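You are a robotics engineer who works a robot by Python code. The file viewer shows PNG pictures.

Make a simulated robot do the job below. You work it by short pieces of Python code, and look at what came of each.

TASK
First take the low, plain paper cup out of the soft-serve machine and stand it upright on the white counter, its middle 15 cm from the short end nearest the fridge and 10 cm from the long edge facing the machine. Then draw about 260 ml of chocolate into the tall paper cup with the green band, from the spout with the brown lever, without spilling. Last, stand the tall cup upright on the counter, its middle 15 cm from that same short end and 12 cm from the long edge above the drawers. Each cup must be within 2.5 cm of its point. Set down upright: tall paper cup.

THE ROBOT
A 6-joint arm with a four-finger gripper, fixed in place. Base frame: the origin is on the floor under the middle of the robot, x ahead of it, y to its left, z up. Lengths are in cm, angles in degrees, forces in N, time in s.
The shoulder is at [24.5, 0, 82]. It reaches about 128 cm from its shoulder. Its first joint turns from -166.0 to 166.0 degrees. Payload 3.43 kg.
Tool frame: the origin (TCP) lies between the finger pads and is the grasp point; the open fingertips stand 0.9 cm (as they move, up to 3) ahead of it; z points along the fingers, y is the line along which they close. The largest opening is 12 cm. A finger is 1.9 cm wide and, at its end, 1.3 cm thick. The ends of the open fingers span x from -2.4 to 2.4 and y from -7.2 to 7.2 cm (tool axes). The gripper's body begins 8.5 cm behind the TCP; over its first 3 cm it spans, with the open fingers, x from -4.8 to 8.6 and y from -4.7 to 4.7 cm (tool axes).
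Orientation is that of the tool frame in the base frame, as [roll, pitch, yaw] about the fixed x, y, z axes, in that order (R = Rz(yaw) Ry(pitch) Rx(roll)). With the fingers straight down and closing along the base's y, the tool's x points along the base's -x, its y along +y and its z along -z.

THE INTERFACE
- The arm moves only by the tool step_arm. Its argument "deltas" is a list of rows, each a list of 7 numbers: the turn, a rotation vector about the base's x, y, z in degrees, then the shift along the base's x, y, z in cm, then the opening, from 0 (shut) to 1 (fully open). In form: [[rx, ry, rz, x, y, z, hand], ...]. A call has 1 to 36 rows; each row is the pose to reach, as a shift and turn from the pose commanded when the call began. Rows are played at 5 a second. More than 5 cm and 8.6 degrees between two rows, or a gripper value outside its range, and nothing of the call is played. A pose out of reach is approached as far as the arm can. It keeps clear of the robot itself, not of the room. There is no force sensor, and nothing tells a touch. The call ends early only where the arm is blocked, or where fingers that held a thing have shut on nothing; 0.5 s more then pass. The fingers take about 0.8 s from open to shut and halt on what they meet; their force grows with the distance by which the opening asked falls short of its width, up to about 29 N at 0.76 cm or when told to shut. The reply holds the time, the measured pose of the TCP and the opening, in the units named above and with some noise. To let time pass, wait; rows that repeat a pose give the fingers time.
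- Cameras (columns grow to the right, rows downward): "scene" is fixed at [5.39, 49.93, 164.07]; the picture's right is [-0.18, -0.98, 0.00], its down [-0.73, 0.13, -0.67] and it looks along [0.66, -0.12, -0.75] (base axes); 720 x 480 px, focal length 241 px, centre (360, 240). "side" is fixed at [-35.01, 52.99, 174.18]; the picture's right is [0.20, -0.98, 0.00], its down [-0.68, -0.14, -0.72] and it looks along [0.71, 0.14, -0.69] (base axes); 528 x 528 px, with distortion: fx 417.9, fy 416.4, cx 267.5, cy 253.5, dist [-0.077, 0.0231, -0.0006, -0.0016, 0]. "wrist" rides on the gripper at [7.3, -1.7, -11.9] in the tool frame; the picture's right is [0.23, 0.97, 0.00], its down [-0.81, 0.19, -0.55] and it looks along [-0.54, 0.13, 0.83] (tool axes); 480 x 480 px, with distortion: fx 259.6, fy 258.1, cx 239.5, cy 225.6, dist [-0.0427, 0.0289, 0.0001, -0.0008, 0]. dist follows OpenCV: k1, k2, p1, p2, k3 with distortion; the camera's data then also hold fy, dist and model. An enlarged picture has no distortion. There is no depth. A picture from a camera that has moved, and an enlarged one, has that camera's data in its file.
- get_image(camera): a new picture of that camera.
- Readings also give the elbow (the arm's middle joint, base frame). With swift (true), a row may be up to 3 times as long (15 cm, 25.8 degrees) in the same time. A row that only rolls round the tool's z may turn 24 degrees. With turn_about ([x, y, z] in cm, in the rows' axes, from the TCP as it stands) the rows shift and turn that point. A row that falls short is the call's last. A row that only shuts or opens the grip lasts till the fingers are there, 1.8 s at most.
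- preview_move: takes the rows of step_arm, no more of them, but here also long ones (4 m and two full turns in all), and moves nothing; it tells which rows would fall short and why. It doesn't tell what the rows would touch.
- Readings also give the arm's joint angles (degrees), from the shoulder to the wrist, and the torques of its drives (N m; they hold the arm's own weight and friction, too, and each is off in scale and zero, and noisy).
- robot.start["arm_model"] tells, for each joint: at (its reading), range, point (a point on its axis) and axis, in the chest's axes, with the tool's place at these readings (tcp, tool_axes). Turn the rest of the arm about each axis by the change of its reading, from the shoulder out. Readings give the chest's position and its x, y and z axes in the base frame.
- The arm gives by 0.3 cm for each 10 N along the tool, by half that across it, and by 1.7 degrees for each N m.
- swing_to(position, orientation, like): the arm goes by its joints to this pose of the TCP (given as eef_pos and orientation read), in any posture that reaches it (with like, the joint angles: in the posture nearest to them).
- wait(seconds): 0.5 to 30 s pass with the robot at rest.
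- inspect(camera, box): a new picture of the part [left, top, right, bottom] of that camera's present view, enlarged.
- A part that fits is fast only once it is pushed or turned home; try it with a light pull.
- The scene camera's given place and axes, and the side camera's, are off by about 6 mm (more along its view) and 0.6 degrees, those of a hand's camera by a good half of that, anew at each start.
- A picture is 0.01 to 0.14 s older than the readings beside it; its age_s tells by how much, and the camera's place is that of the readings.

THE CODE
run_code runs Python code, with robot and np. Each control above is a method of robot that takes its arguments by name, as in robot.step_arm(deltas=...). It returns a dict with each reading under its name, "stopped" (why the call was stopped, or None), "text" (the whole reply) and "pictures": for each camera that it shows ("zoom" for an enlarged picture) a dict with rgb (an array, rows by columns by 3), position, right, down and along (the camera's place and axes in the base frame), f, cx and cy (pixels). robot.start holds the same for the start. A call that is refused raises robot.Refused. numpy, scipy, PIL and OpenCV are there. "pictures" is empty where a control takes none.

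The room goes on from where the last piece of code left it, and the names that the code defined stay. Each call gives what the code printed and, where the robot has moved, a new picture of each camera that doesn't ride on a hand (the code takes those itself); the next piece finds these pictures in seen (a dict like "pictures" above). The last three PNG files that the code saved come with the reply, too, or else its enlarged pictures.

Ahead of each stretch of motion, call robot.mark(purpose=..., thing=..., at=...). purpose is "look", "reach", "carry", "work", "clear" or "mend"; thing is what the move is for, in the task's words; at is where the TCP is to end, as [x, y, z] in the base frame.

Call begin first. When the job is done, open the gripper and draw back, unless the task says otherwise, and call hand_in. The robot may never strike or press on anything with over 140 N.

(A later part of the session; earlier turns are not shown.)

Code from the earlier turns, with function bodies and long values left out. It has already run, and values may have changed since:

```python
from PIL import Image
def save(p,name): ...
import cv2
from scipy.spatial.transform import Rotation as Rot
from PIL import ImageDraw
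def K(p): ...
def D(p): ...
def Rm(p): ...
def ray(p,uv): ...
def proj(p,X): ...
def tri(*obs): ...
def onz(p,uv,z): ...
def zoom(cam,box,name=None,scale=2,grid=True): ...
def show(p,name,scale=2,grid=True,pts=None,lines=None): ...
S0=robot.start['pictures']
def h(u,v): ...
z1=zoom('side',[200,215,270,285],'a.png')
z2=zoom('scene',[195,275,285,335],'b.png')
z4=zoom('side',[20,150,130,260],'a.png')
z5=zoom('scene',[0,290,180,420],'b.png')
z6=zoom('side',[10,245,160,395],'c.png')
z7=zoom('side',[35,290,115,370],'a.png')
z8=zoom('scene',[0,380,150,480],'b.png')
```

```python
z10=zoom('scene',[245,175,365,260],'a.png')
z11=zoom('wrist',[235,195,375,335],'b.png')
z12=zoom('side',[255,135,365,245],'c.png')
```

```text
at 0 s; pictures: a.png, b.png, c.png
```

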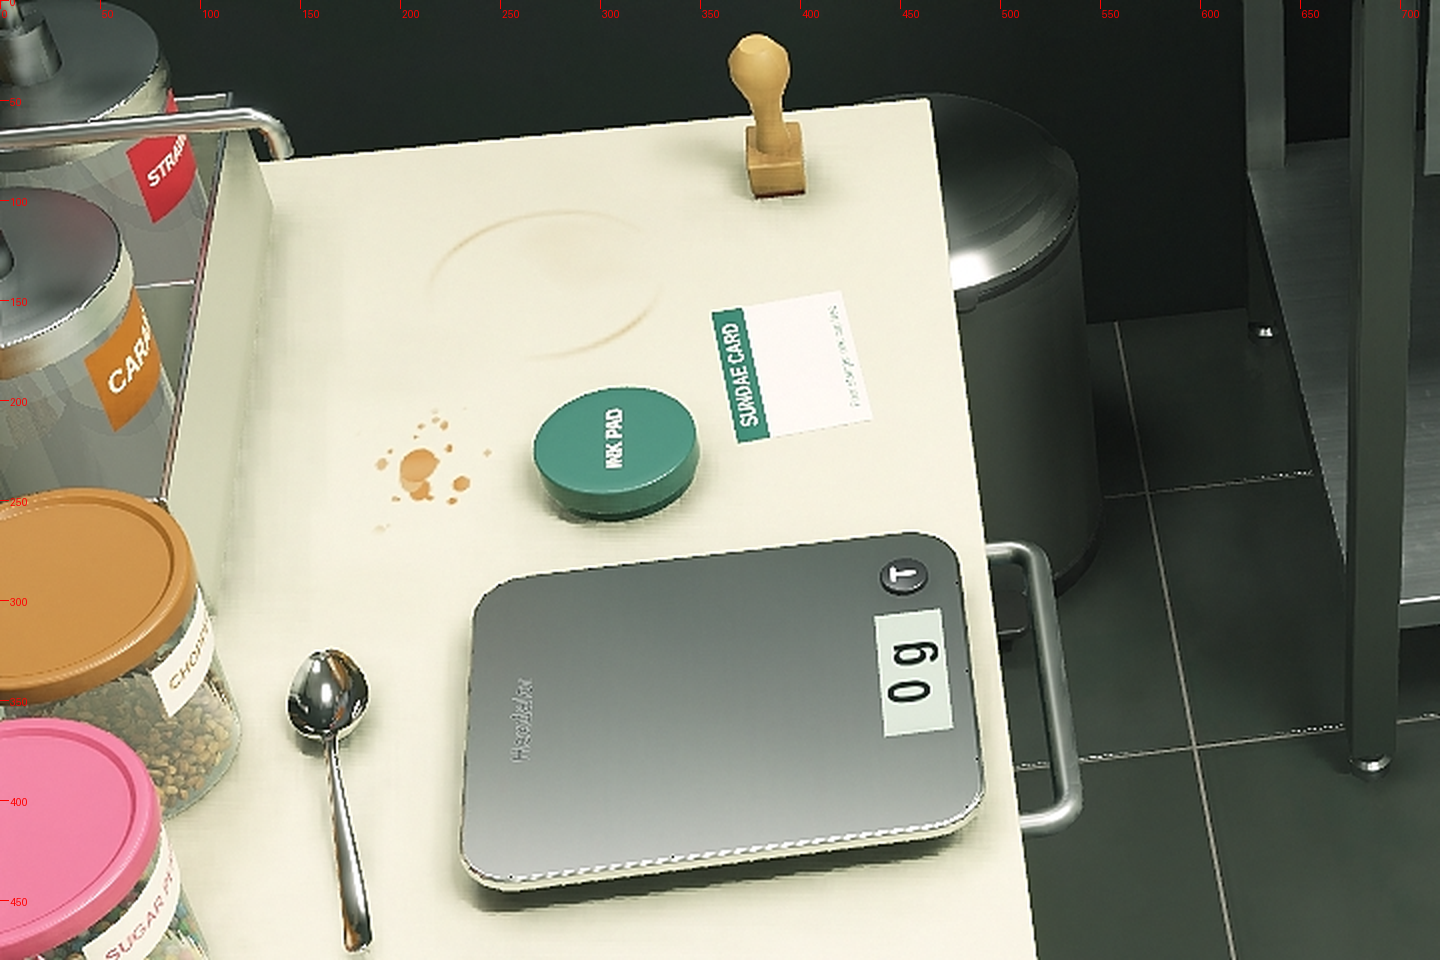

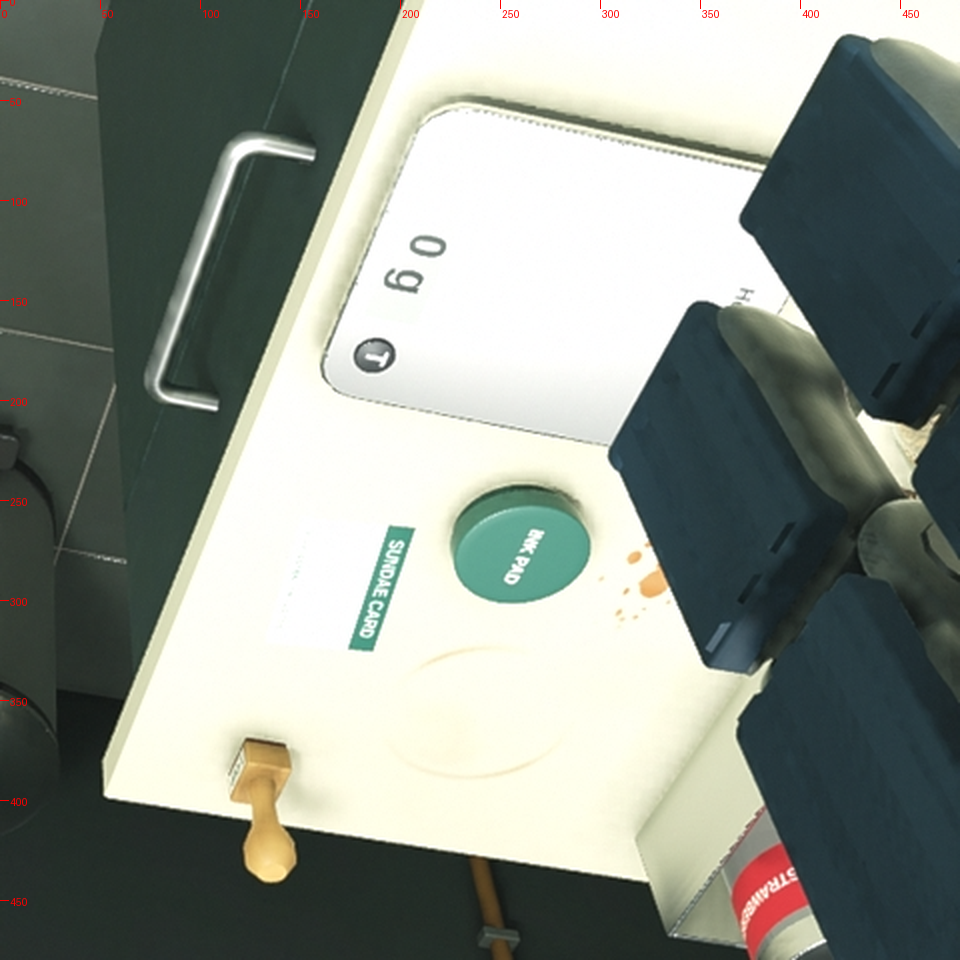

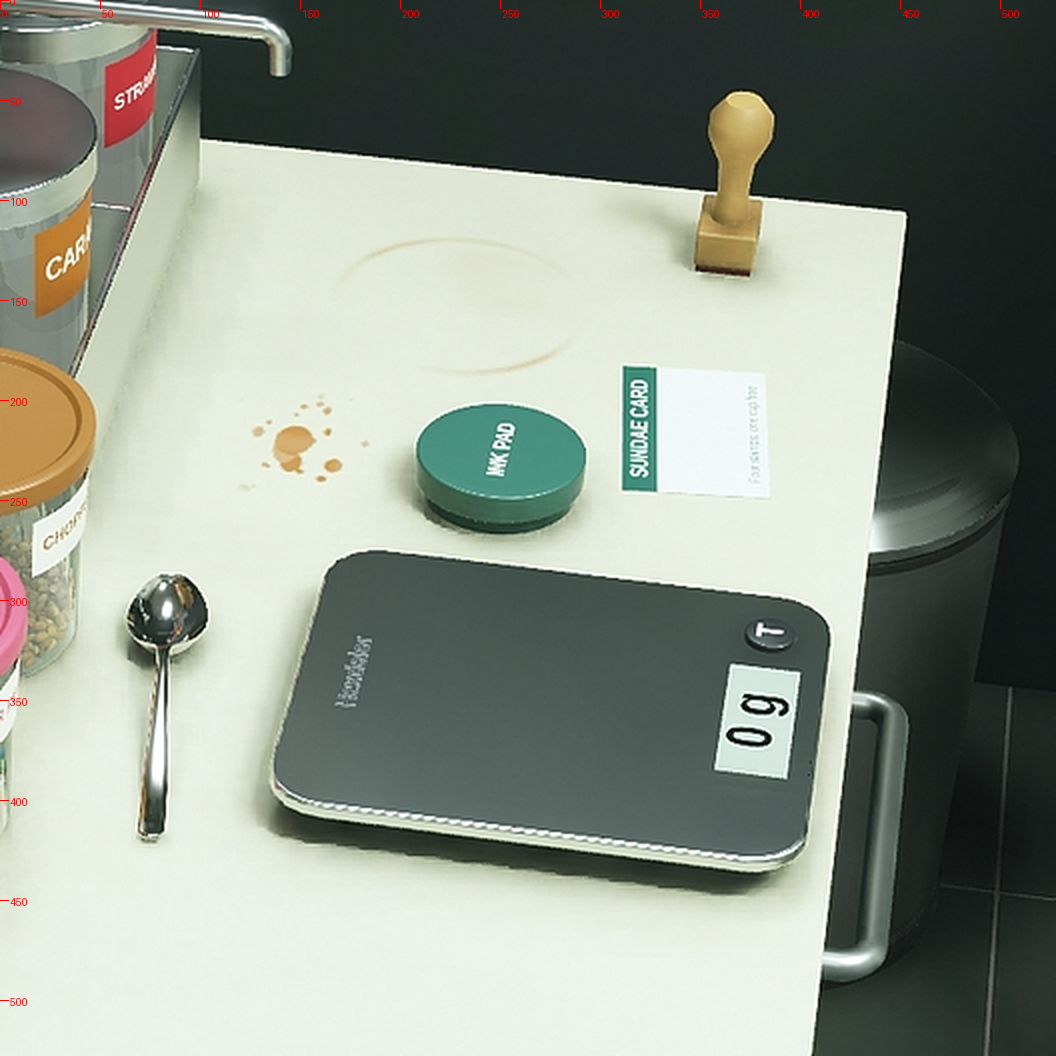

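```python
z13=zoom('scene',[300,230,480,350],'a.png')
z14=zoom('wrist',[100,0,360,260],'b.png')
z15=zoom('side',[300,245,500,445],'c.png')
```

```text
at 0 s; pictures: a.png, b.png, c.png
```

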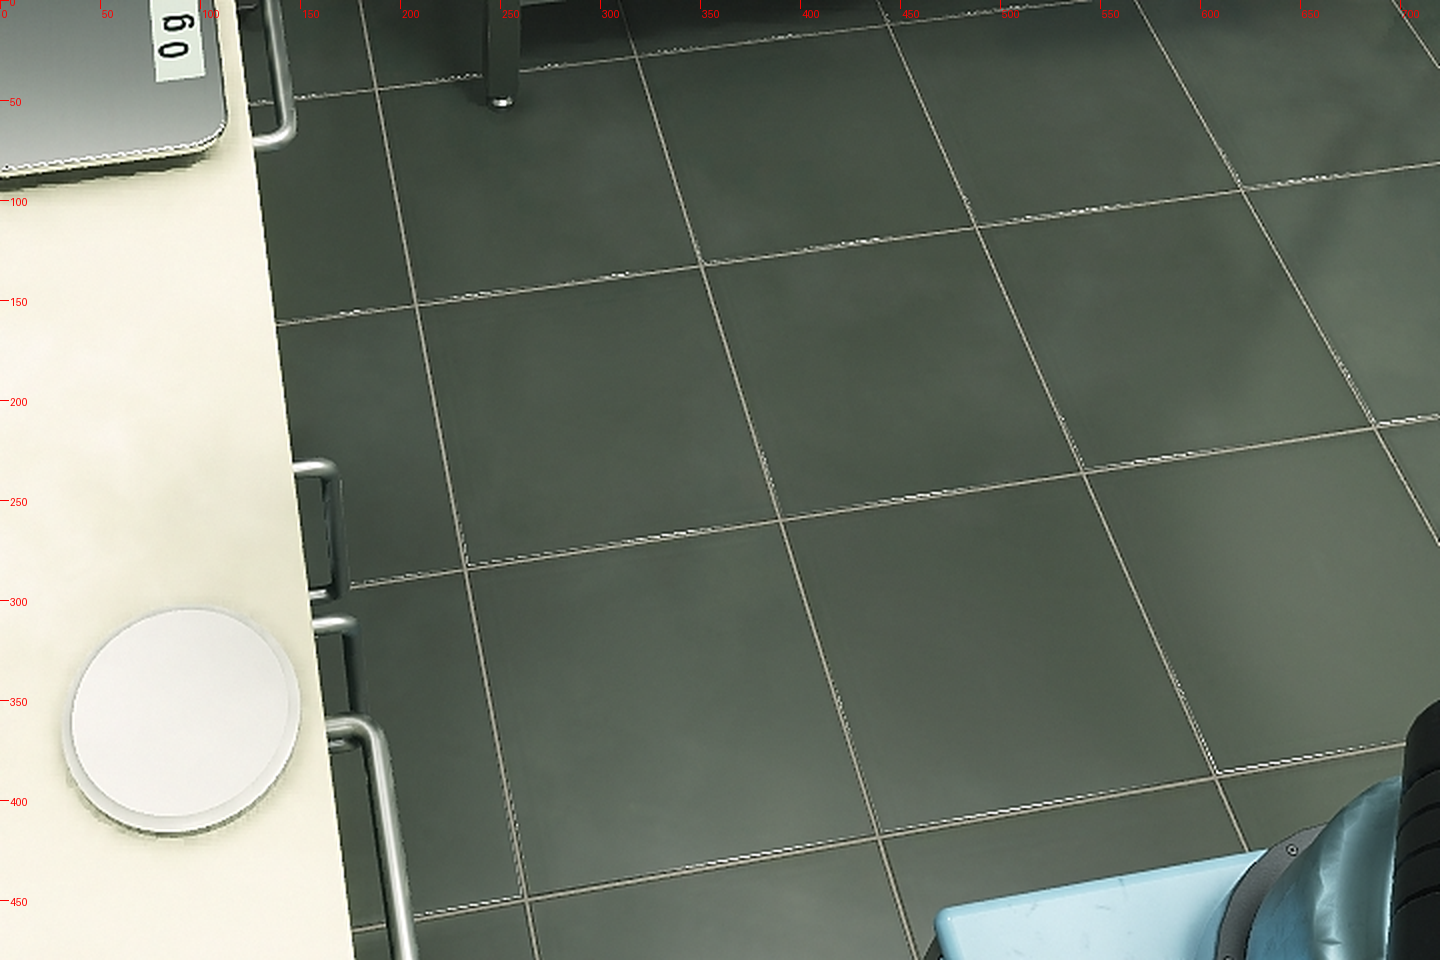

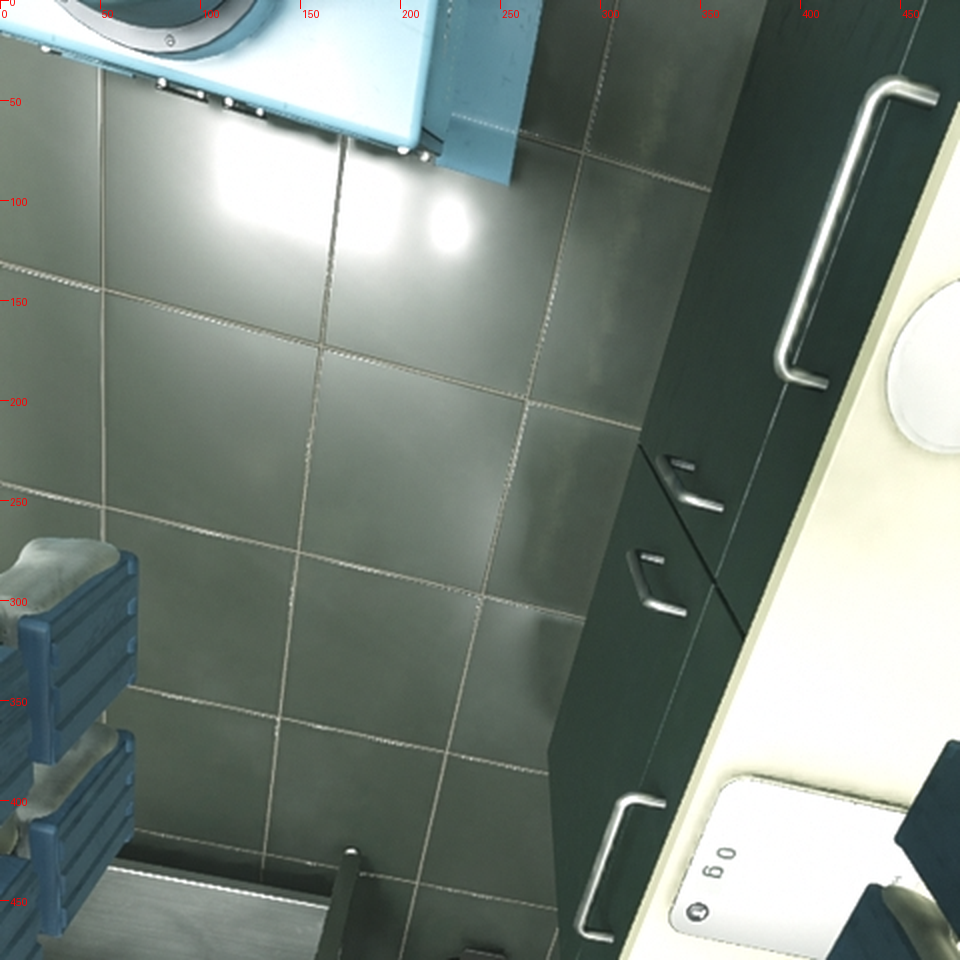

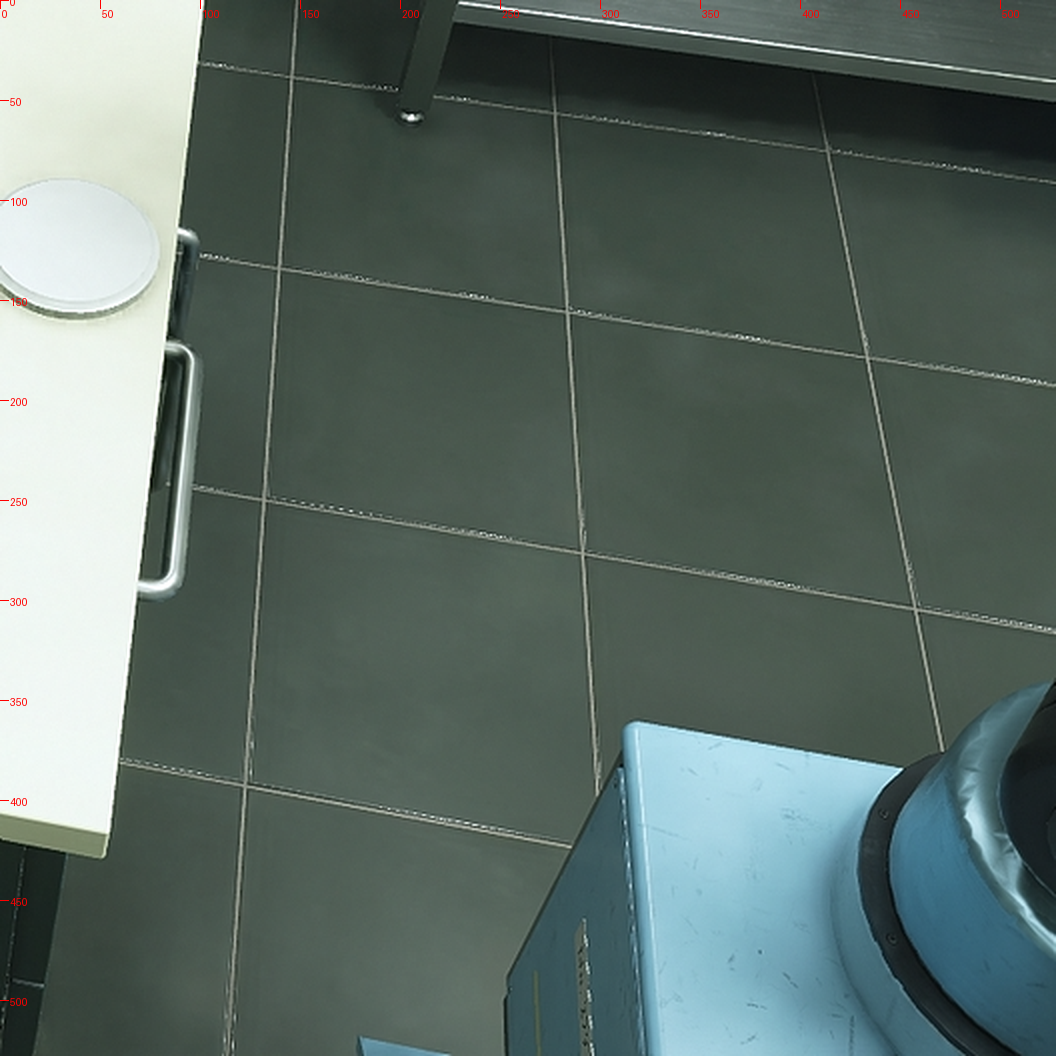

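```python
z16=zoom('scene',[150,330,375,480],'a.png')
z17=zoom('side',[125,240,335,450],'b.png')
```

```text
at 0 s; pictures: a.png, b.png
```

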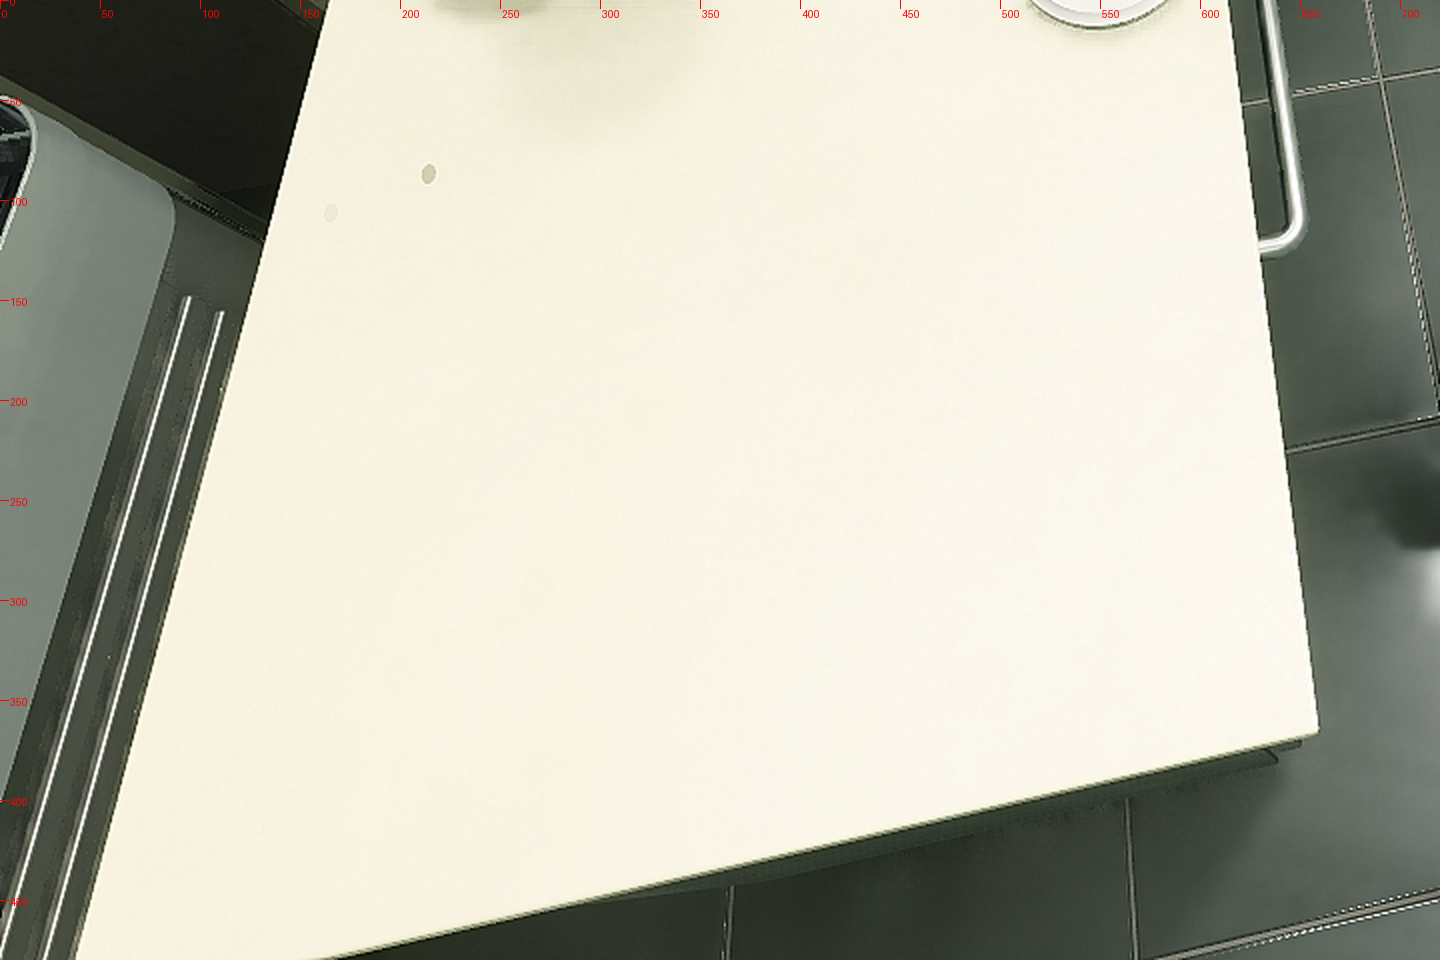

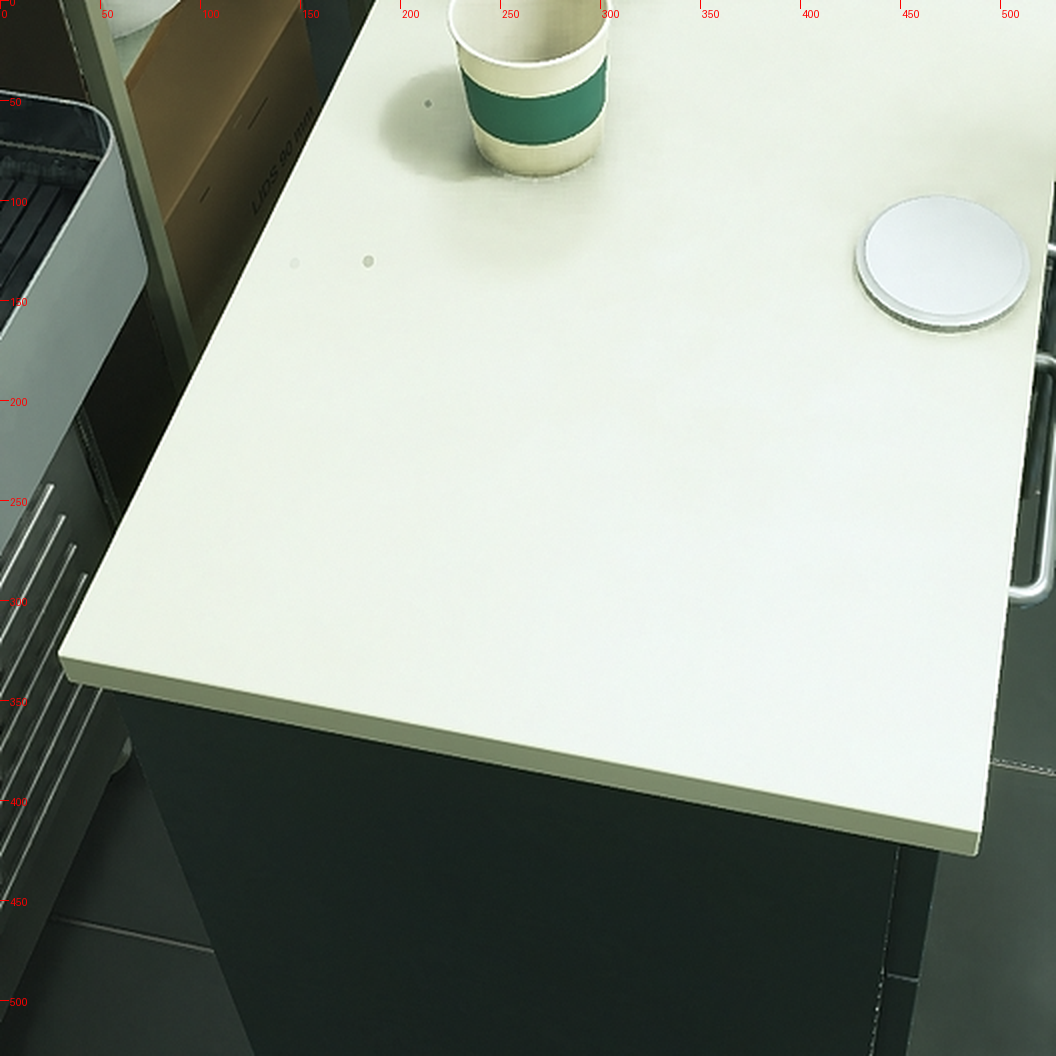

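```python
from scipy.optimize import least_squares
def camname(p):
    if np.allclose(p['position'],S0['scene']['position'],atol=.05): return 'scene'
    if np.allclose(p['position'],S0['side']['position'],atol=.05): return 'side'
    return 'wrist'
OBS={}
def add(name,*o):
    OBS.setdefault(name,[])
    for p,u,v in o: OBS[name].append((p,h(u,v)))
add('C_farR',(z10,930,99),(z11,104,796),(z12,907,212))
add('C_card1',(z10,711,313),(z11,373,651),(z12,623,366))
add('C_card2',(z10,738,443),(z11,415,528),(z12,622,490))
add('C_stain',(z10,461,484),(z11,634,557),(z12,333,465))
add('T',(z10,903,574),(z11,375,358),(z12,770,631))
add('zero',(z10,909,691),(z11,428,246),(z12,749,737))
add('C_nearR',(z16,1319,730),(z17,981,833))
add('C_spot1',(z16,428.5,174),(z17,368,261.5))
add('C_spot2',(z16,331,212.5),(z17,294,263))
add('C_spot3',(z2,461,667),(z1,134,694))
add('C_nearL',(z17,58,655))
add('F_0_0',(z13,376,89),(z14,417,883),(z15,291,77))
add('F_0_1',(z13,636,56),(z14,265,855),(z15,556,113))
add('F_0_2',(z13,889,25),(z15,828,150))
add('F_1_0',(z13,416,305),(z14,447,752),(z15,279,268))
add('F_1_1',(z13,702,266),(z14,279,718),(z15,568,312))
add('F_1_2',(z13,976,227),(z15,868,357))
add('F_2_0',(z13,465,570),(z14,483,597),(z15,265,500))
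add('F_2_1',(z13,781,521),(z14,298,552),(z15,583,553))
add('F_2_2',(z13,1084,473),(z14,104,507),(z15,916,609))
add('F_3_0',(z13,526,900),(z14,527,402),(z15,246,786))
add('F_3_1',(z13,879,837),(z14,321,347))
add('F_3_2',(z13,1216,777),(z14,103,290))
add('F_4_0',(z14,583,154))
add('knobRU',(z4,968,427),(z5,537,175))
add('knobRL',(z4,1029,682),(z5,762,297))
add('knobM',(z6,584,215),(z8,489,520))
add('trayBR',(z4,698,990),(z5,668,477))
add('vent1',(z16,188,297),(z17,51,485))
add('vent2',(z16,221,312),(z17,63,516))
CAL={c:np.zeros(6) for c in ['scene','side','wrist']}
PN={}
def pkey(p): return tuple(np.round(np.array(p['position'])/1.0).astype(int))
def fix(p,cal=None):
    cal=cal or CAL
    if p.get('fixed'): return p
    e=cal[camname(p)]; R=Rm(p); U,_,Vt=np.linalg.svd(R); R=U@Vt
    R2=Rot.from_rotvec(np.radians(e[:3])).as_matrix()@R
    q=dict(p); q['position']=np.array(p['position'])+R.T@e[3:]; q['right'],q['down'],q['along']=R2; q['fixed']=True
    return q
def BA(verbose=True):
    global CAL,PT,ZC
    names=[n for n in OBS if not n.startswith('F_')]
    X0=[]
    for n in names:
        X0.append(tri(*OBS[n])[0] if len(OBS[n])>1 else onz(*OBS[n][0],89))
    rec=[]
    for n in OBS:
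        for p,uv in OBS[n]:
            nn=cv2.undistortPointsIter(np.array([[uv]],float),K(p),D(p),None,None,(3,50,1e-9))[0,0]
            R=Rm(p); U,_,Vt=np.linalg.svd(R)
            c=camname(p)
            sig=np.hypot(0.6/p['f'], 0.0012 if c=='wrist' else 0.0002)
            if n.startswith('w_'): sig*=3
            rec.append((n,['scene','side','wrist'].index(c),U@Vt,np.array(p['position']),nn,sig))
    f0=onz(*OBS['F_0_0'][0],0)
    x0=np.r_[np.zeros(18),89,f0[0],f0[1],30,0,np.ravel(X0)]
    def res(x):
        r=[]
        dR=[Rot.from_rotvec(np.radians(x[6*i:6*i+3])).as_matrix() for i in range(3)]
        P=dict(zip(names,x[23:].reshape(-1,3)))
        for n,ci,R,o,nn,sig in rec:
            if n.startswith('F_'):
                i,j=map(int,n.split('_')[1:]); a=np.radians(x[22])
                X=np.array([x[19]-x[21]*(i*np.cos(a)-j*np.sin(a)),x[20]-x[21]*(i*np.sin(a)+j*np.cos(a)),0])
            else: X=P[n]
            c=dR[ci]@(R@(X-o)-x[6*ci+3:6*ci+6]); r+=list((c[:2]/c[2]-nn)/sig)
        for n in names:
            if n.startswith('C_'): r.append((P[n][2]-x[18])/0.04)
        s=np.array([.4,.4,.4,.4,.4,.7]); r+=list(x[:6]/s)+list(x[6:12]/s)+list(x[12:18]/(s*.55))
        return np.array(r)
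    sol=least_squares(res,x0,loss='soft_l1',f_scale=2); x=sol.x
    cov=np.linalg.pinv(sol.jac.T@sol.jac); sd=np.sqrt(np.diag(cov))
    CAL={'scene':x[:6],'side':x[6:12],'wrist':x[12:18]}; PT=dict(zip(names,x[23:].reshape(-1,3))); ZC=x[18]
    if verbose:
        r=res(x); print('rms',np.sqrt(np.mean(r**2)),'zc,tiles',x[18:23].round(2),sd[18:23].round(2))
        for c in CAL: print(c,CAL[c].round(2))
        for i,n in enumerate(names): print(n,PT[n].round(2),sd[23+3*i:26+3*i].round(2))
        for i,q in enumerate(rec):
            if np.abs(r[2*i:2*i+2]).max()>2.5: print('out',q[0],q[1],r[2*i:2*i+2].round(1))
BA()
```

```text
rms 2.179064349324874 zc,tiles [ 8.9990e+01  1.5068e+02  3.5510e+01  3.0290e+01 -4.0000e-02] [0.29 0.47 0.5  0.07 0.17]
scene [-0.06 -0.14  0.46 -0.19 -0.09  0.27]
side [-0.25 -0.02  0.02 -0.18 -0.14  0.32]
wrist [-0.1  -0.01  0.09 -0.09 -0.09 -0.2 ]
C_farR [112.49  50.    89.99] [0.44 0.37 0.29]
C_card1 [98.66 60.2  89.99] [0.39 0.35 0.29]
C_card2 [90.25 59.32 89.99] [0.36 0.33 0.29]
C_stain [89.66 70.16 90.  ] [0.36 0.34 0.29]
T [79.6  53.19 92.03] [0.35 0.3  0.31]
zero [73.8  53.4  91.79] [0.33 0.29 0.31]
C_nearR [ 7.75 50.15 89.98] [0.29 0.24 0.29]
C_spot1 [33.36 86.21 89.99] [0.3  0.29 0.29]
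C_spot2 [32.44 90.08 89.99] [0.3  0.3  0.29]
C_spot3 [45.67 86.62 90.  ] [0.3  0.3  0.29]
C_nearL [ 7.79 92.55 89.99] [0.32 0.3  0.29]
knobRU [ 36.08 102.08 118.29] [0.32 0.33 0.3 ]
knobRL [ 36.1  102.52 110.02] [0.32 0.33 0.31]
knobM [ 17.76 102.5  109.43] [0.32 0.32 0.3 ]
trayBR [ 38.86 119.    93.  ] [0.36 0.38 0.34]
vent1 [ 45.39 123.54  42.38] [0.73 1.47 1.6 ]
vent2 [ 45.21 123.18  38.52] [0.74 1.58 1.62]
out vent1 0 [7.7 1.1]
out vent1 1 [-18.9  -3.3]
out vent2 0 [8.5 1.1]
out vent2 1 [-16.7  -3. ]
at 0 s; pictures: none, as the robot has not moved
```

```python
np.set_printoptions(suppress=True,linewidth=160)
del OBS['vent1'],OBS['vent2']
BA()
def Z(p,u,v,z): return onz(fix(p),h(u,v),z)
def T3(*o): return tri(*[(fix(p),h(u,v)) for p,u,v in o])
def onax(p,u,v,ax,val):
    o,d=ray(fix(p),h(u,v)); return (o+d*(val-o[ax])/d[ax]).round(2)
def fitcircle(obs,x0,fixed={}):
    rays=[ray(fix(p),h(u,v)) for p,L in obs for u,v in L]
    O=np.array([r[0] for r in rays]);Dd=np.array([r[1] for r in rays])
    def res(x):
        P=O+Dd*((x[2]-O[:,2])/Dd[:,2])[:,None]
        return np.r_[np.hypot(P[:,0]-x[0],P[:,1]-x[1])-x[3],[(x[k]-v)*100 for k,v in fixed.items()]]
    s=least_squares(res,x0); return s.x.round(2),np.std(s.fun).round(3)
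tall_rim=fitcircle([(z1,[(201,425),(228,345),(300,285),(380,258),(460,250),(560,265),(650,320),(691,405),(660,485),(580,547),(500,571),(430,577),(320,560),(240,510)]),
 (z2,[(387,510),(410,410),(480,318),(560,260),(640,228),(725,217),(820,240),(880,300),(895,370),(870,465),(800,553),(700,622),(570,657),(470,637),(410,585)])],[48,80,99,4.5]);print('tall rim',tall_rim)
cx,cy=tall_rim[0][:2]
print('tall base',fitcircle([(z1,[(290,835),(330,880),(390,910),(460,920),(540,910),(610,880),(655,835)]),(z2,[(700,820),(760,833),(840,821),(920,780),(985,710),(1011,630)])],[48,80,90,3.5],{2:ZC}))
print('band top',fitcircle([(z1,[(260,615),(340,660),(440,675),(540,660),(620,620),(670,565)]),(z2,[(560,703),(630,709),(720,690),(820,630),(900,535),(929,440)])],[48,80,95,3.5],{0:cx,1:cy}))
print('band bot',fitcircle([(z1,[(290,765),(360,808),(450,822),(540,810),(620,772),(665,720)]),(z2,[(650,778),(710,785),(800,765),(900,697),(960,615),(980,540)])],[48,80,95,3.5],{0:cx,1:cy}))
print('inner floor',fitcircle([(z2,[(632,632),(660,580),(710,530),(770,493),(820,478),(852,474)])],[48,80,91,3.5],{0:cx,1:cy}))
low_rim=fitcircle([(z7,[(274,565),(310,622),(370,655),(440,664),(530,650),(620,610),(700,545),(750,465),(758,405),(735,340),(670,299),(590,289),(500,305),(420,342)]),
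 (z8,[(415,950),(450,860),(520,765),(610,672),(700,607),(770,575),(830,567),(890,595),(916,670),(900,760),(850,855),(780,945)])],[12,110,98,4.5]);print('low rim',low_rim)
cx,cy=low_rim[0][:2]
print('low base',fitcircle([(z7,[(490,803),(560,815),(640,800),(720,760),(785,690),(810,620)]),(z8,[(1050,628),(1077,700),(1060,790),(1010,875),(950,945)])],[12,110,92,3.5],{0:cx,1:cy}))
print('low floor',fitcircle([(z7,[(425,645),(460,585),(520,533),(590,501),(660,489),(720,495)]),(z8,[(683,940),(705,845),(760,755),(830,685),(895,645)])],[12,110,92,3.5],{0:cx,1:cy}))
for z in (92,93,94):
  print('tray rim',z,[Z(z6,u,v,z) for u,v in [(60,790),(300,842),(600,780),(800,425),(930,208),(800,95),(400,320)]],[Z(z5,u,v,z) for u,v in [(900,437),(1120,550),(975,940),(500,770)]])
print('edges',[Z(z17,u,v,ZC) for u,v in [(58,655),(200,355),(372,0),(981,833),(1055,180)]],[Z(z16,u,v,ZC) for u,v in [(76,958),(328,0),(1226,0),(1319,730),(340,955)]])
```

```text
rms 0.31453055700620486 zc,tiles [ 90.11 150.84  35.49  30.3   -0.06] [0.28 0.46 0.5  0.07 0.17]
scene [-0.11 -0.11  0.41 -0.13 -0.04  0.25]
side [-0.24 -0.03  0.05 -0.15 -0.25  0.37]
wrist [-0.06  0.01  0.1  -0.07 -0.1  -0.21]
C_farR [112.46  49.98  90.11] [0.44 0.37 0.29]
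C_card1 [98.63 60.17 90.11] [0.38 0.34 0.29]
C_card2 [90.23 59.29 90.11] [0.36 0.33 0.29]
C_stain [89.64 70.12 90.11] [0.36 0.34 0.29]
T [79.58 53.17 92.14] [0.35 0.3  0.31]
zero [73.77 53.38 91.91] [0.33 0.29 0.3 ]
C_nearR [ 7.78 50.14 90.1 ] [0.29 0.24 0.29]
C_spot1 [33.37 86.15 90.11] [0.3  0.29 0.29]
C_spot2 [32.45 90.02 90.11] [0.3  0.3  0.29]
C_spot3 [45.67 86.56 90.12] [0.3  0.3  0.29]
C_nearL [ 7.83 92.47 90.11] [0.32 0.3  0.29]
knobRU [ 36.07 102.   118.39] [0.32 0.33 0.3 ]
knobRL [ 36.09 102.44 110.12] [0.32 0.33 0.31]
knobM [ 17.77 102.4  109.55] [0.32 0.32 0.3 ]
trayBR [ 38.87 118.92  93.11] [0.36 0.38 0.34]
tall rim (array([44.83, 79.58, 99.44,  4.36]), np.float64(0.028))
tall base (array([44.77, 79.52, 90.11,  3.68]), np.float64(0.038))
band top (array([44.83, 79.58, 96.93,  4.21]), np.float64(0.021))
band bot (array([44.83, 79.58, 92.91,  3.92]), np.float64(0.029))
inner floor (array([44.83, 79.58, 90.9 ,  3.43]), np.float64(0.023))
low rim (array([ 14.79, 110.78,  93.08,   4.36]), np.float64(0.044))
low base (array([ 14.79, 110.78,  87.06,   3.67]), np.float64(0.023))
low floor (array([ 14.79, 110.78,  87.71,   3.57]), np.float64(0.053))
tray rim 92 [array([  4.21, 119.72,  92.  ]), array([  4.03, 110.72,  92.  ]), array([  8.15, 102.19,  92.  ]), array([ 23.67, 102.42,  92.  ]), array([ 35.17, 102.28,  92.  ]), array([ 40.24, 110.37,  92.  ]), array([ 25.45, 120.  ,  92.  ])] [array([ 39.5 , 112.11,  92.  ]), array([ 33.74, 102.28,  92.  ]), array([ 21.92, 102.34,  92.  ]), array([ 29.88, 120.38,  92.  ])]
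tray rim 93 [array([  3.74, 118.91,  93.  ]), array([  3.56, 110.02,  93.  ]), array([  7.63, 101.59,  93.  ]), array([ 22.96, 101.82,  93.  ]), array([ 34.32, 101.68,  93.  ]), array([ 39.33, 109.67,  93.  ]), array([ 24.72, 119.19,  93.  ])] [array([ 39.03, 111.25,  93.  ]), array([ 33.35, 101.55,  93.  ]), array([ 21.69, 101.61,  93.  ]), array([ 29.54, 119.41,  93.  ])]
tray rim 94 [array([  3.26, 118.1 ,  94.  ]), array([  3.09, 109.32,  94.  ]), array([  7.11, 100.99,  94.  ]), array([ 22.25, 101.22,  94.  ]), array([ 33.47, 101.08,  94.  ]), array([ 38.41, 108.98,  94.  ]), array([ 23.99, 118.38,  94.  ])] [array([ 38.55, 110.38,  94.  ]), array([ 32.96, 100.83,  94.  ]), array([ 21.47, 100.89,  94.  ]), array([ 29.2 , 118.43,  94.  ])]
edges [array([ 7.83, 92.47, 90.11]), array([25.51, 92.65, 90.11]), array([53.8 , 92.7 , 90.11]), array([ 7.72, 50.15, 90.11]), array([46.86, 50.12, 90.11])] [array([ 9.27, 92.52, 90.11]), array([42.41, 92.56, 90.11]), array([35.05, 50.19, 90.11]), array([ 7.8 , 50.14, 90.11]), array([ 7.8 , 83.76, 90.11])]
at 0 s; pictures: none, as the robot has not moved
```

```python
print('stem RL',T3((z5,570,325),(z4,852,660)),'stem M',T3((z6,440,195),(z8,160,580)))
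for y in (106,107,108):
    print(y,'door bottom',[onax(z5,u,v,1,y) for u,v in [(600,360),(255,950)]],onax(z8,5,930,1,y),[onax(z4,u,v,1,y) for u,v in [(860,705),(600,1050)]],onax(z6,165,578,1,y))
print('lever bend', T3((z5,325,508),(z4,823,600)),T3((z5,292,458),(z4,835,560)),T3((z5,245,530),(z4,805,575)),T3((z5,199,415),(z4,828,485)))
g1=zoom('scene',[370,20,510,190],'a.png')
g2=zoom('side',[410,0,528,145],'b.png')
g3=zoom('scene',[0,300,90,430],'c.png')
```

```text
stem RL (array([ 36.13, 107.59, 110.06]), [0.06, 0.06]) stem M (array([ 17.8 , 107.54, 109.5 ]), [0.09, 0.09])
106 door bottom [array([ 34.77, 106.  , 110.26]), array([ 20.55, 106.  , 110.27])] [ 13.02 106.   110.27] [array([ 33.82, 106.  , 110.56]), array([ 20.67, 106.  , 110.56])] [  1.92 106.   110.67]
107 door bottom [array([ 35.29, 107.  , 109.3 ]), array([ 20.82, 107.  , 109.32])] [ 13.15 107.   109.31] [array([ 35.11, 107.  , 109.36]), array([ 21.72, 107.  , 109.35])] [  2.61 107.   109.47]
108 door bottom [array([ 35.81, 108.  , 108.34]), array([ 21.09, 108.  , 108.36])] [ 13.28 108.   108.35] [array([ 36.41, 108.  , 108.16]), array([ 22.77, 108.  , 108.15])] [  3.3  108.   108.26]
lever bend (array([ 27.16, 100.81, 119.63]), [0.24, 0.24]) (array([ 27.88, 100.81, 120.55]), [0.05, 0.05]) (array([ 26.13, 100.28, 121.27]), [0.18, 0.18]) (array([ 27.94, 100.45, 122.87]), [0.22, 0.22])
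at 0 s; pictures: a.png, b.png, c.png
```

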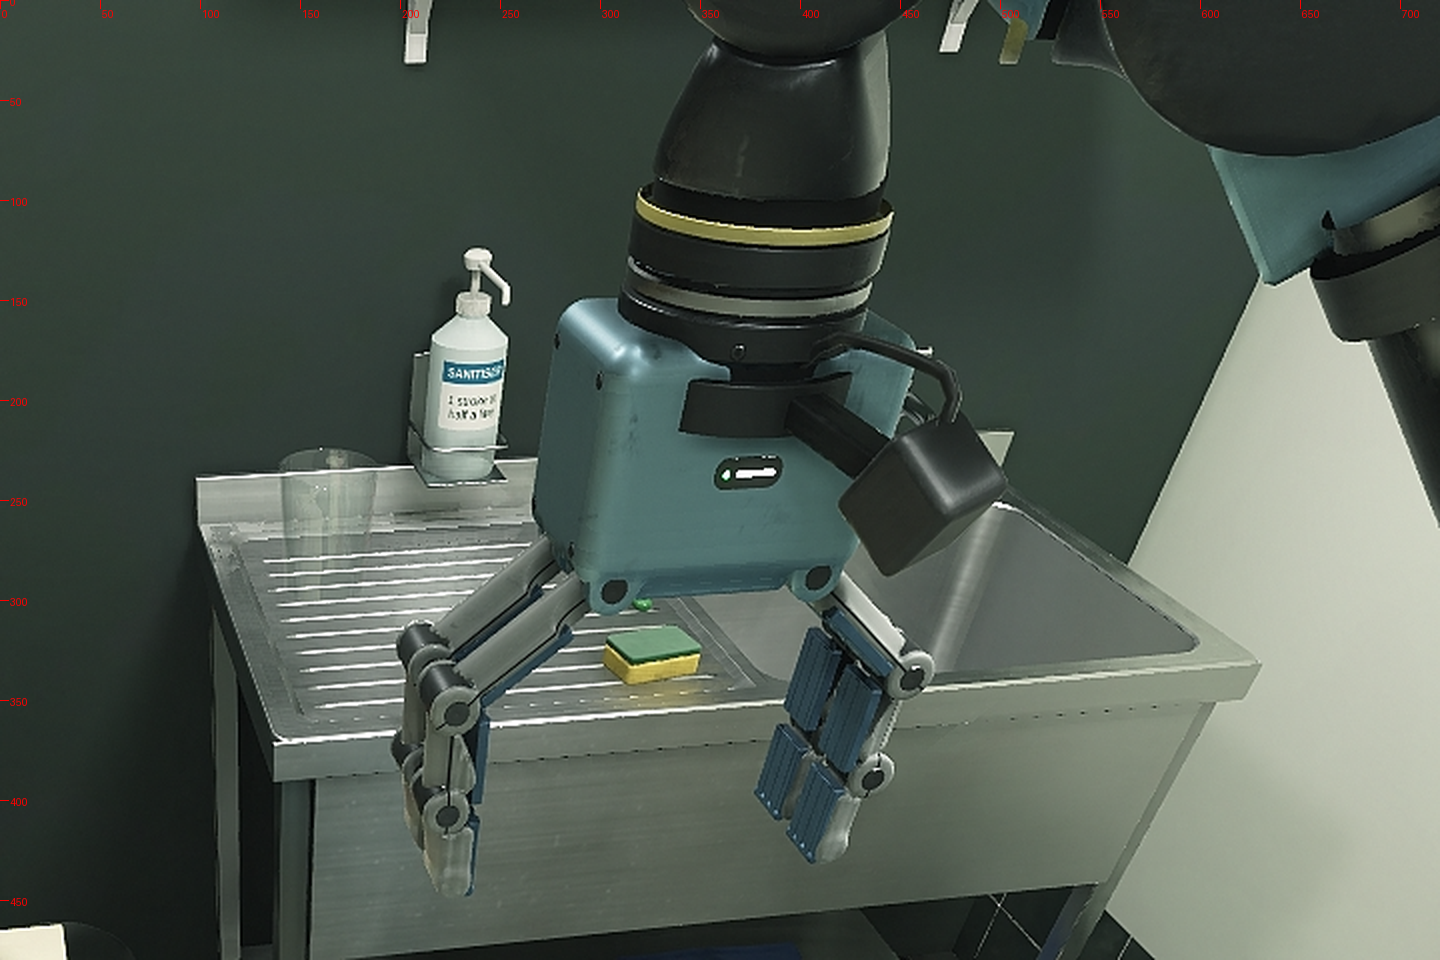

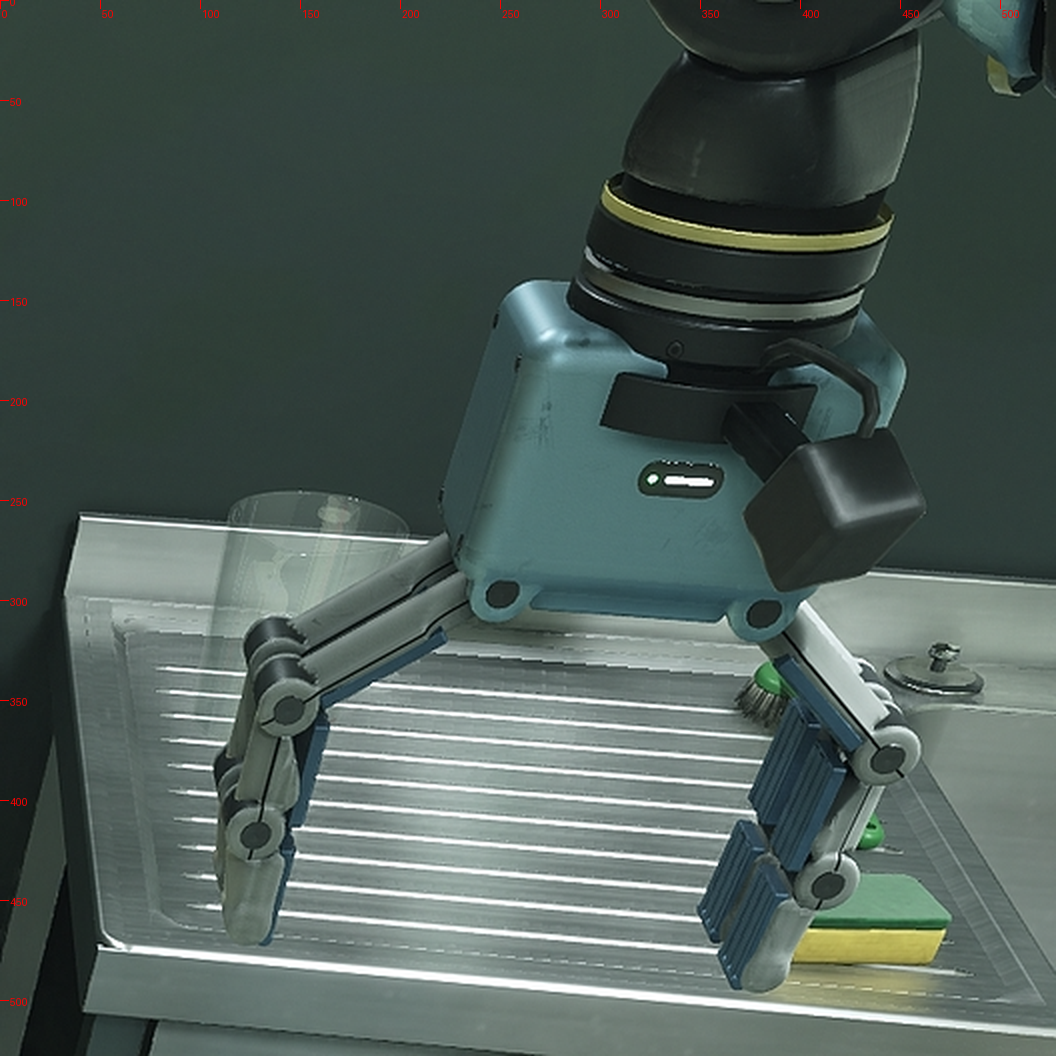

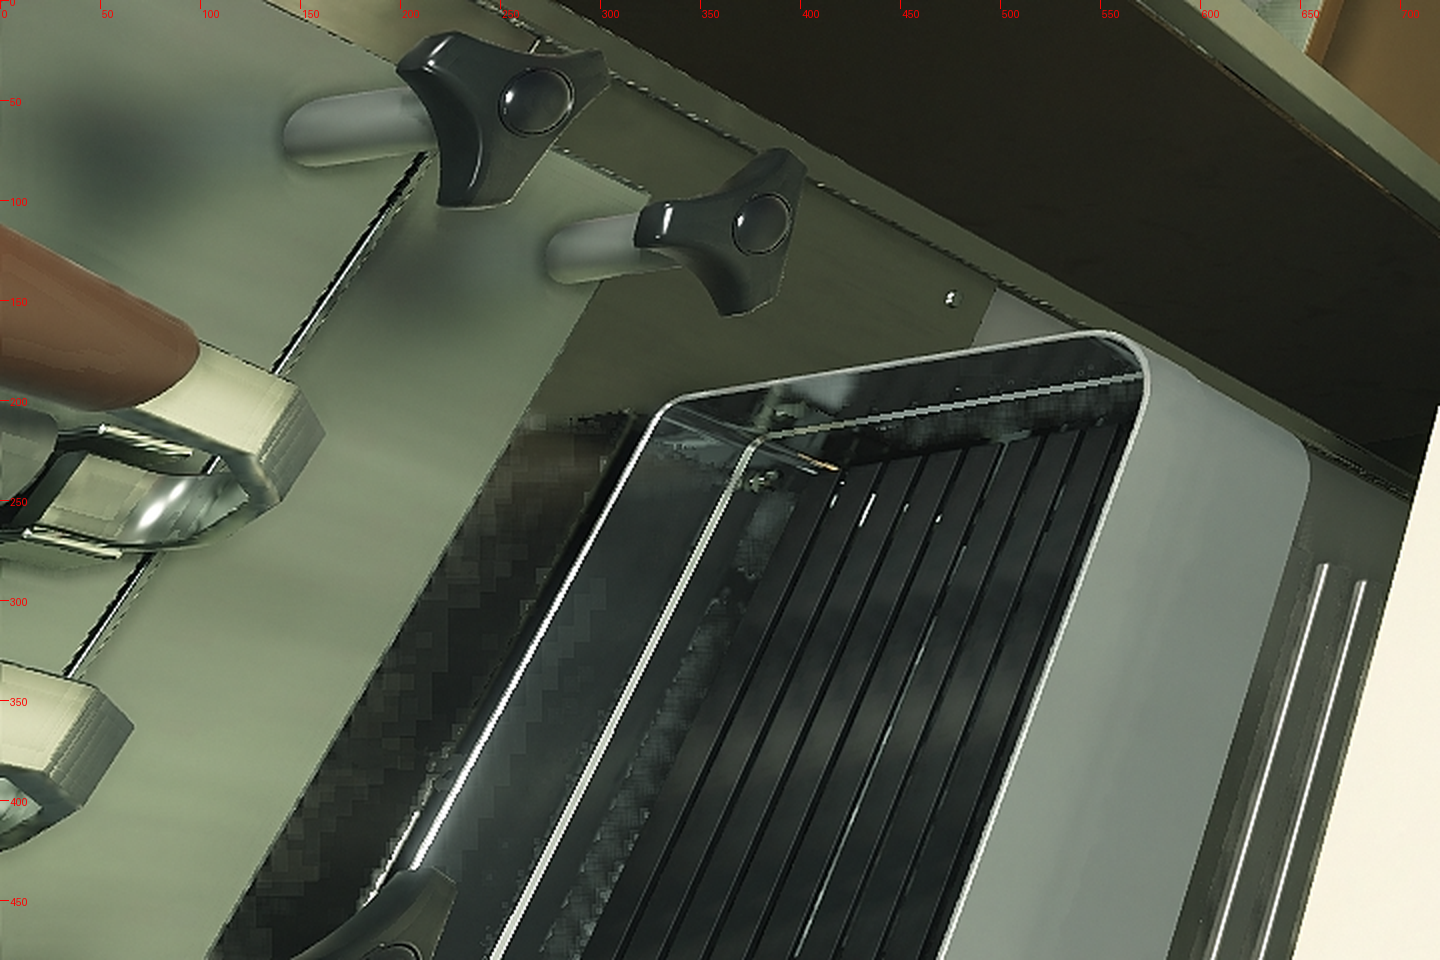

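```python
def RT(r): return Rot.from_euler('xyz',r['orientation'],degrees=True).as_matrix(),np.array(r['eef_pos'])
R0,P0=RT(robot.start)
def tool(X,R=None,P=None):
    R=R0 if R is None else R; P=P0 if P is None else P
    return (R.T@(np.array(X)-P)).round(2)
for n,a,b in [('baseL',(614,591),(502,595)),('baseR',(817,577),(764,614)),('midL',(455,713),(288,711)),('midR',(911,676),(887,759)),('distL',(448,817),(257,834)),('distR',(873,778),(827,885)),('tipL',(470,896),(266,946)),('tipR',(812,862),(738,989)),
 ('led',(725,475),(652,480)),('screw',(738,351),(675,350)),('camback',(945,505),(852,508)),('camL',(838,503),(743,516)),('camB',(888,576),(783,591)),('camR',(1007,483),(926,505)),('camT',(965,421),(890,430)),('camTL',(893,437),(800,445)),('cable',(948,378),(868,392)),('scr1',(599,381),(518,363)),('scr2',(557,341),(496,321)),('scr3',(570,551),(459,548))]:
    X,e=T3((g1,*a),(g2,*b)); print(n,tool(X),e)
for n,uv in [('ringL',(637,200)),('ringR',(893,215)),('bodyTL',(565,310)),('bodyTR',(915,345)),('neckL',(712,42)),('neckR',(888,35))]:
    print(n,tool(onax(g1,*uv,0,45.7)))
W0=S0['wrist']
for n,a,b,c in [('baseL',(614,591),(502,595),(820,746)),('baseR',(817,577),(764,614),(240,670)),('midL',(455,713),(288,711),(928,580)),('midR',(911,676),(887,759),(20,410)),('distR',(873,778),(827,885),(156,327)),('distL',(448,817),(257,834),(817,468))]:
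    X,e=T3((g1,*a),(g2,*b),(W0,*c)); print(n,tool(X),e)
# levers from side cam on plane x=27
for n,uv in [('top',(748,212)),('bottom',(797,470)),('pivot',(612,655)),('bend',(770,675))]: print(n,onax(z4,*uv,0,27.0))
for x in (20,21,22):print('black',onax(z4,602,370,0,x))
for x in (14,15,16):print('white',onax(z4,437,546,0,x))
```

```text
baseL [ 2.53  3.12 -8.94] [0.02, 0.02]
baseR [ 2.52 -3.09 -8.94] [0.02, 0.02]
midL [ 2.2   7.34 -5.49] [0.0, 0.0]
midR [ 2.47 -7.34 -5.62] [0.04, 0.04]
distL [ 2.81  7.36 -2.37] [0.02, 0.02]
distR [ 2.68 -7.16 -2.3 ] [0.02, 0.02]
tipL [2.56 6.2  0.85] [0.0, 0.0]
tipR [ 2.38 -6.21  0.93] [0.0, 0.0]
led [  2.77   0.66 -11.94] [0.02, 0.02]
screw [  3.16   1.3  -14.96] [0.03, 0.03]
camback [  9.22  -1.75 -13.45] [0.12, 0.12]
camL [  7.01  -0.33 -12.63] [0.05, 0.05]
camB [  8.72  -1.21 -11.55] [0.0, 0.0]
camR [  8.99  -3.32 -13.65] [0.01, 0.01]
camT [  8.1   -2.27 -14.81] [0.08, 0.08]
camTL [  8.07  -0.58 -14.46] [0.0, 0.0]
cable [  7.94  -1.58 -15.59] [0.0, 0.0]
scr1 [  1.89   4.34 -14.1 ] [0.01, 0.01]
scr2 [ -1.64   4.33 -14.08] [0.02, 0.02]
scr3 [ 1.46  4.23 -9.66] [0.05, 0.05]
ringL [  0.06   3.38 -17.54]
ringR [  0.06  -3.72 -17.05]
bodyTL [  0.05   4.87 -15.25]
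bodyTR [  0.05  -5.5  -14.06]
neckL [  0.07   2.18 -20.53]
neckR [  0.07  -2.26 -20.59]
baseL [ 2.7   3.19 -9.03] [0.0, 0.05, 0.05]
baseR [ 2.44 -3.13 -8.91] [0.02, 0.02, 0.01]
midL [ 2.67  7.46 -5.7 ] [0.04, 0.04, 0.01]
midR [ 2.69 -7.25 -5.72] [0.06, 0.05, 0.06]
distR [ 2.68 -7.18 -2.3 ] [0.02, 0.04, 0.04]
distL [ 2.68  7.32 -2.31] [0.03, 0.03, 0.0]
top [ 27.    99.43 130.51]
bottom [ 27.   100.32 123.73]
pivot [ 27.   106.95 117.41]
bend [ 27.   102.87 117.46]
black [ 20.    98.55 131.33]
black [ 21.    99.38 130.55]
black [ 22.   100.21 129.77]
white [ 14.    98.43 131.49]
white [ 15.    99.36 130.61]
white [ 16.   100.29 129.74]
at 0 s; pictures: none, as the robot has not moved
```

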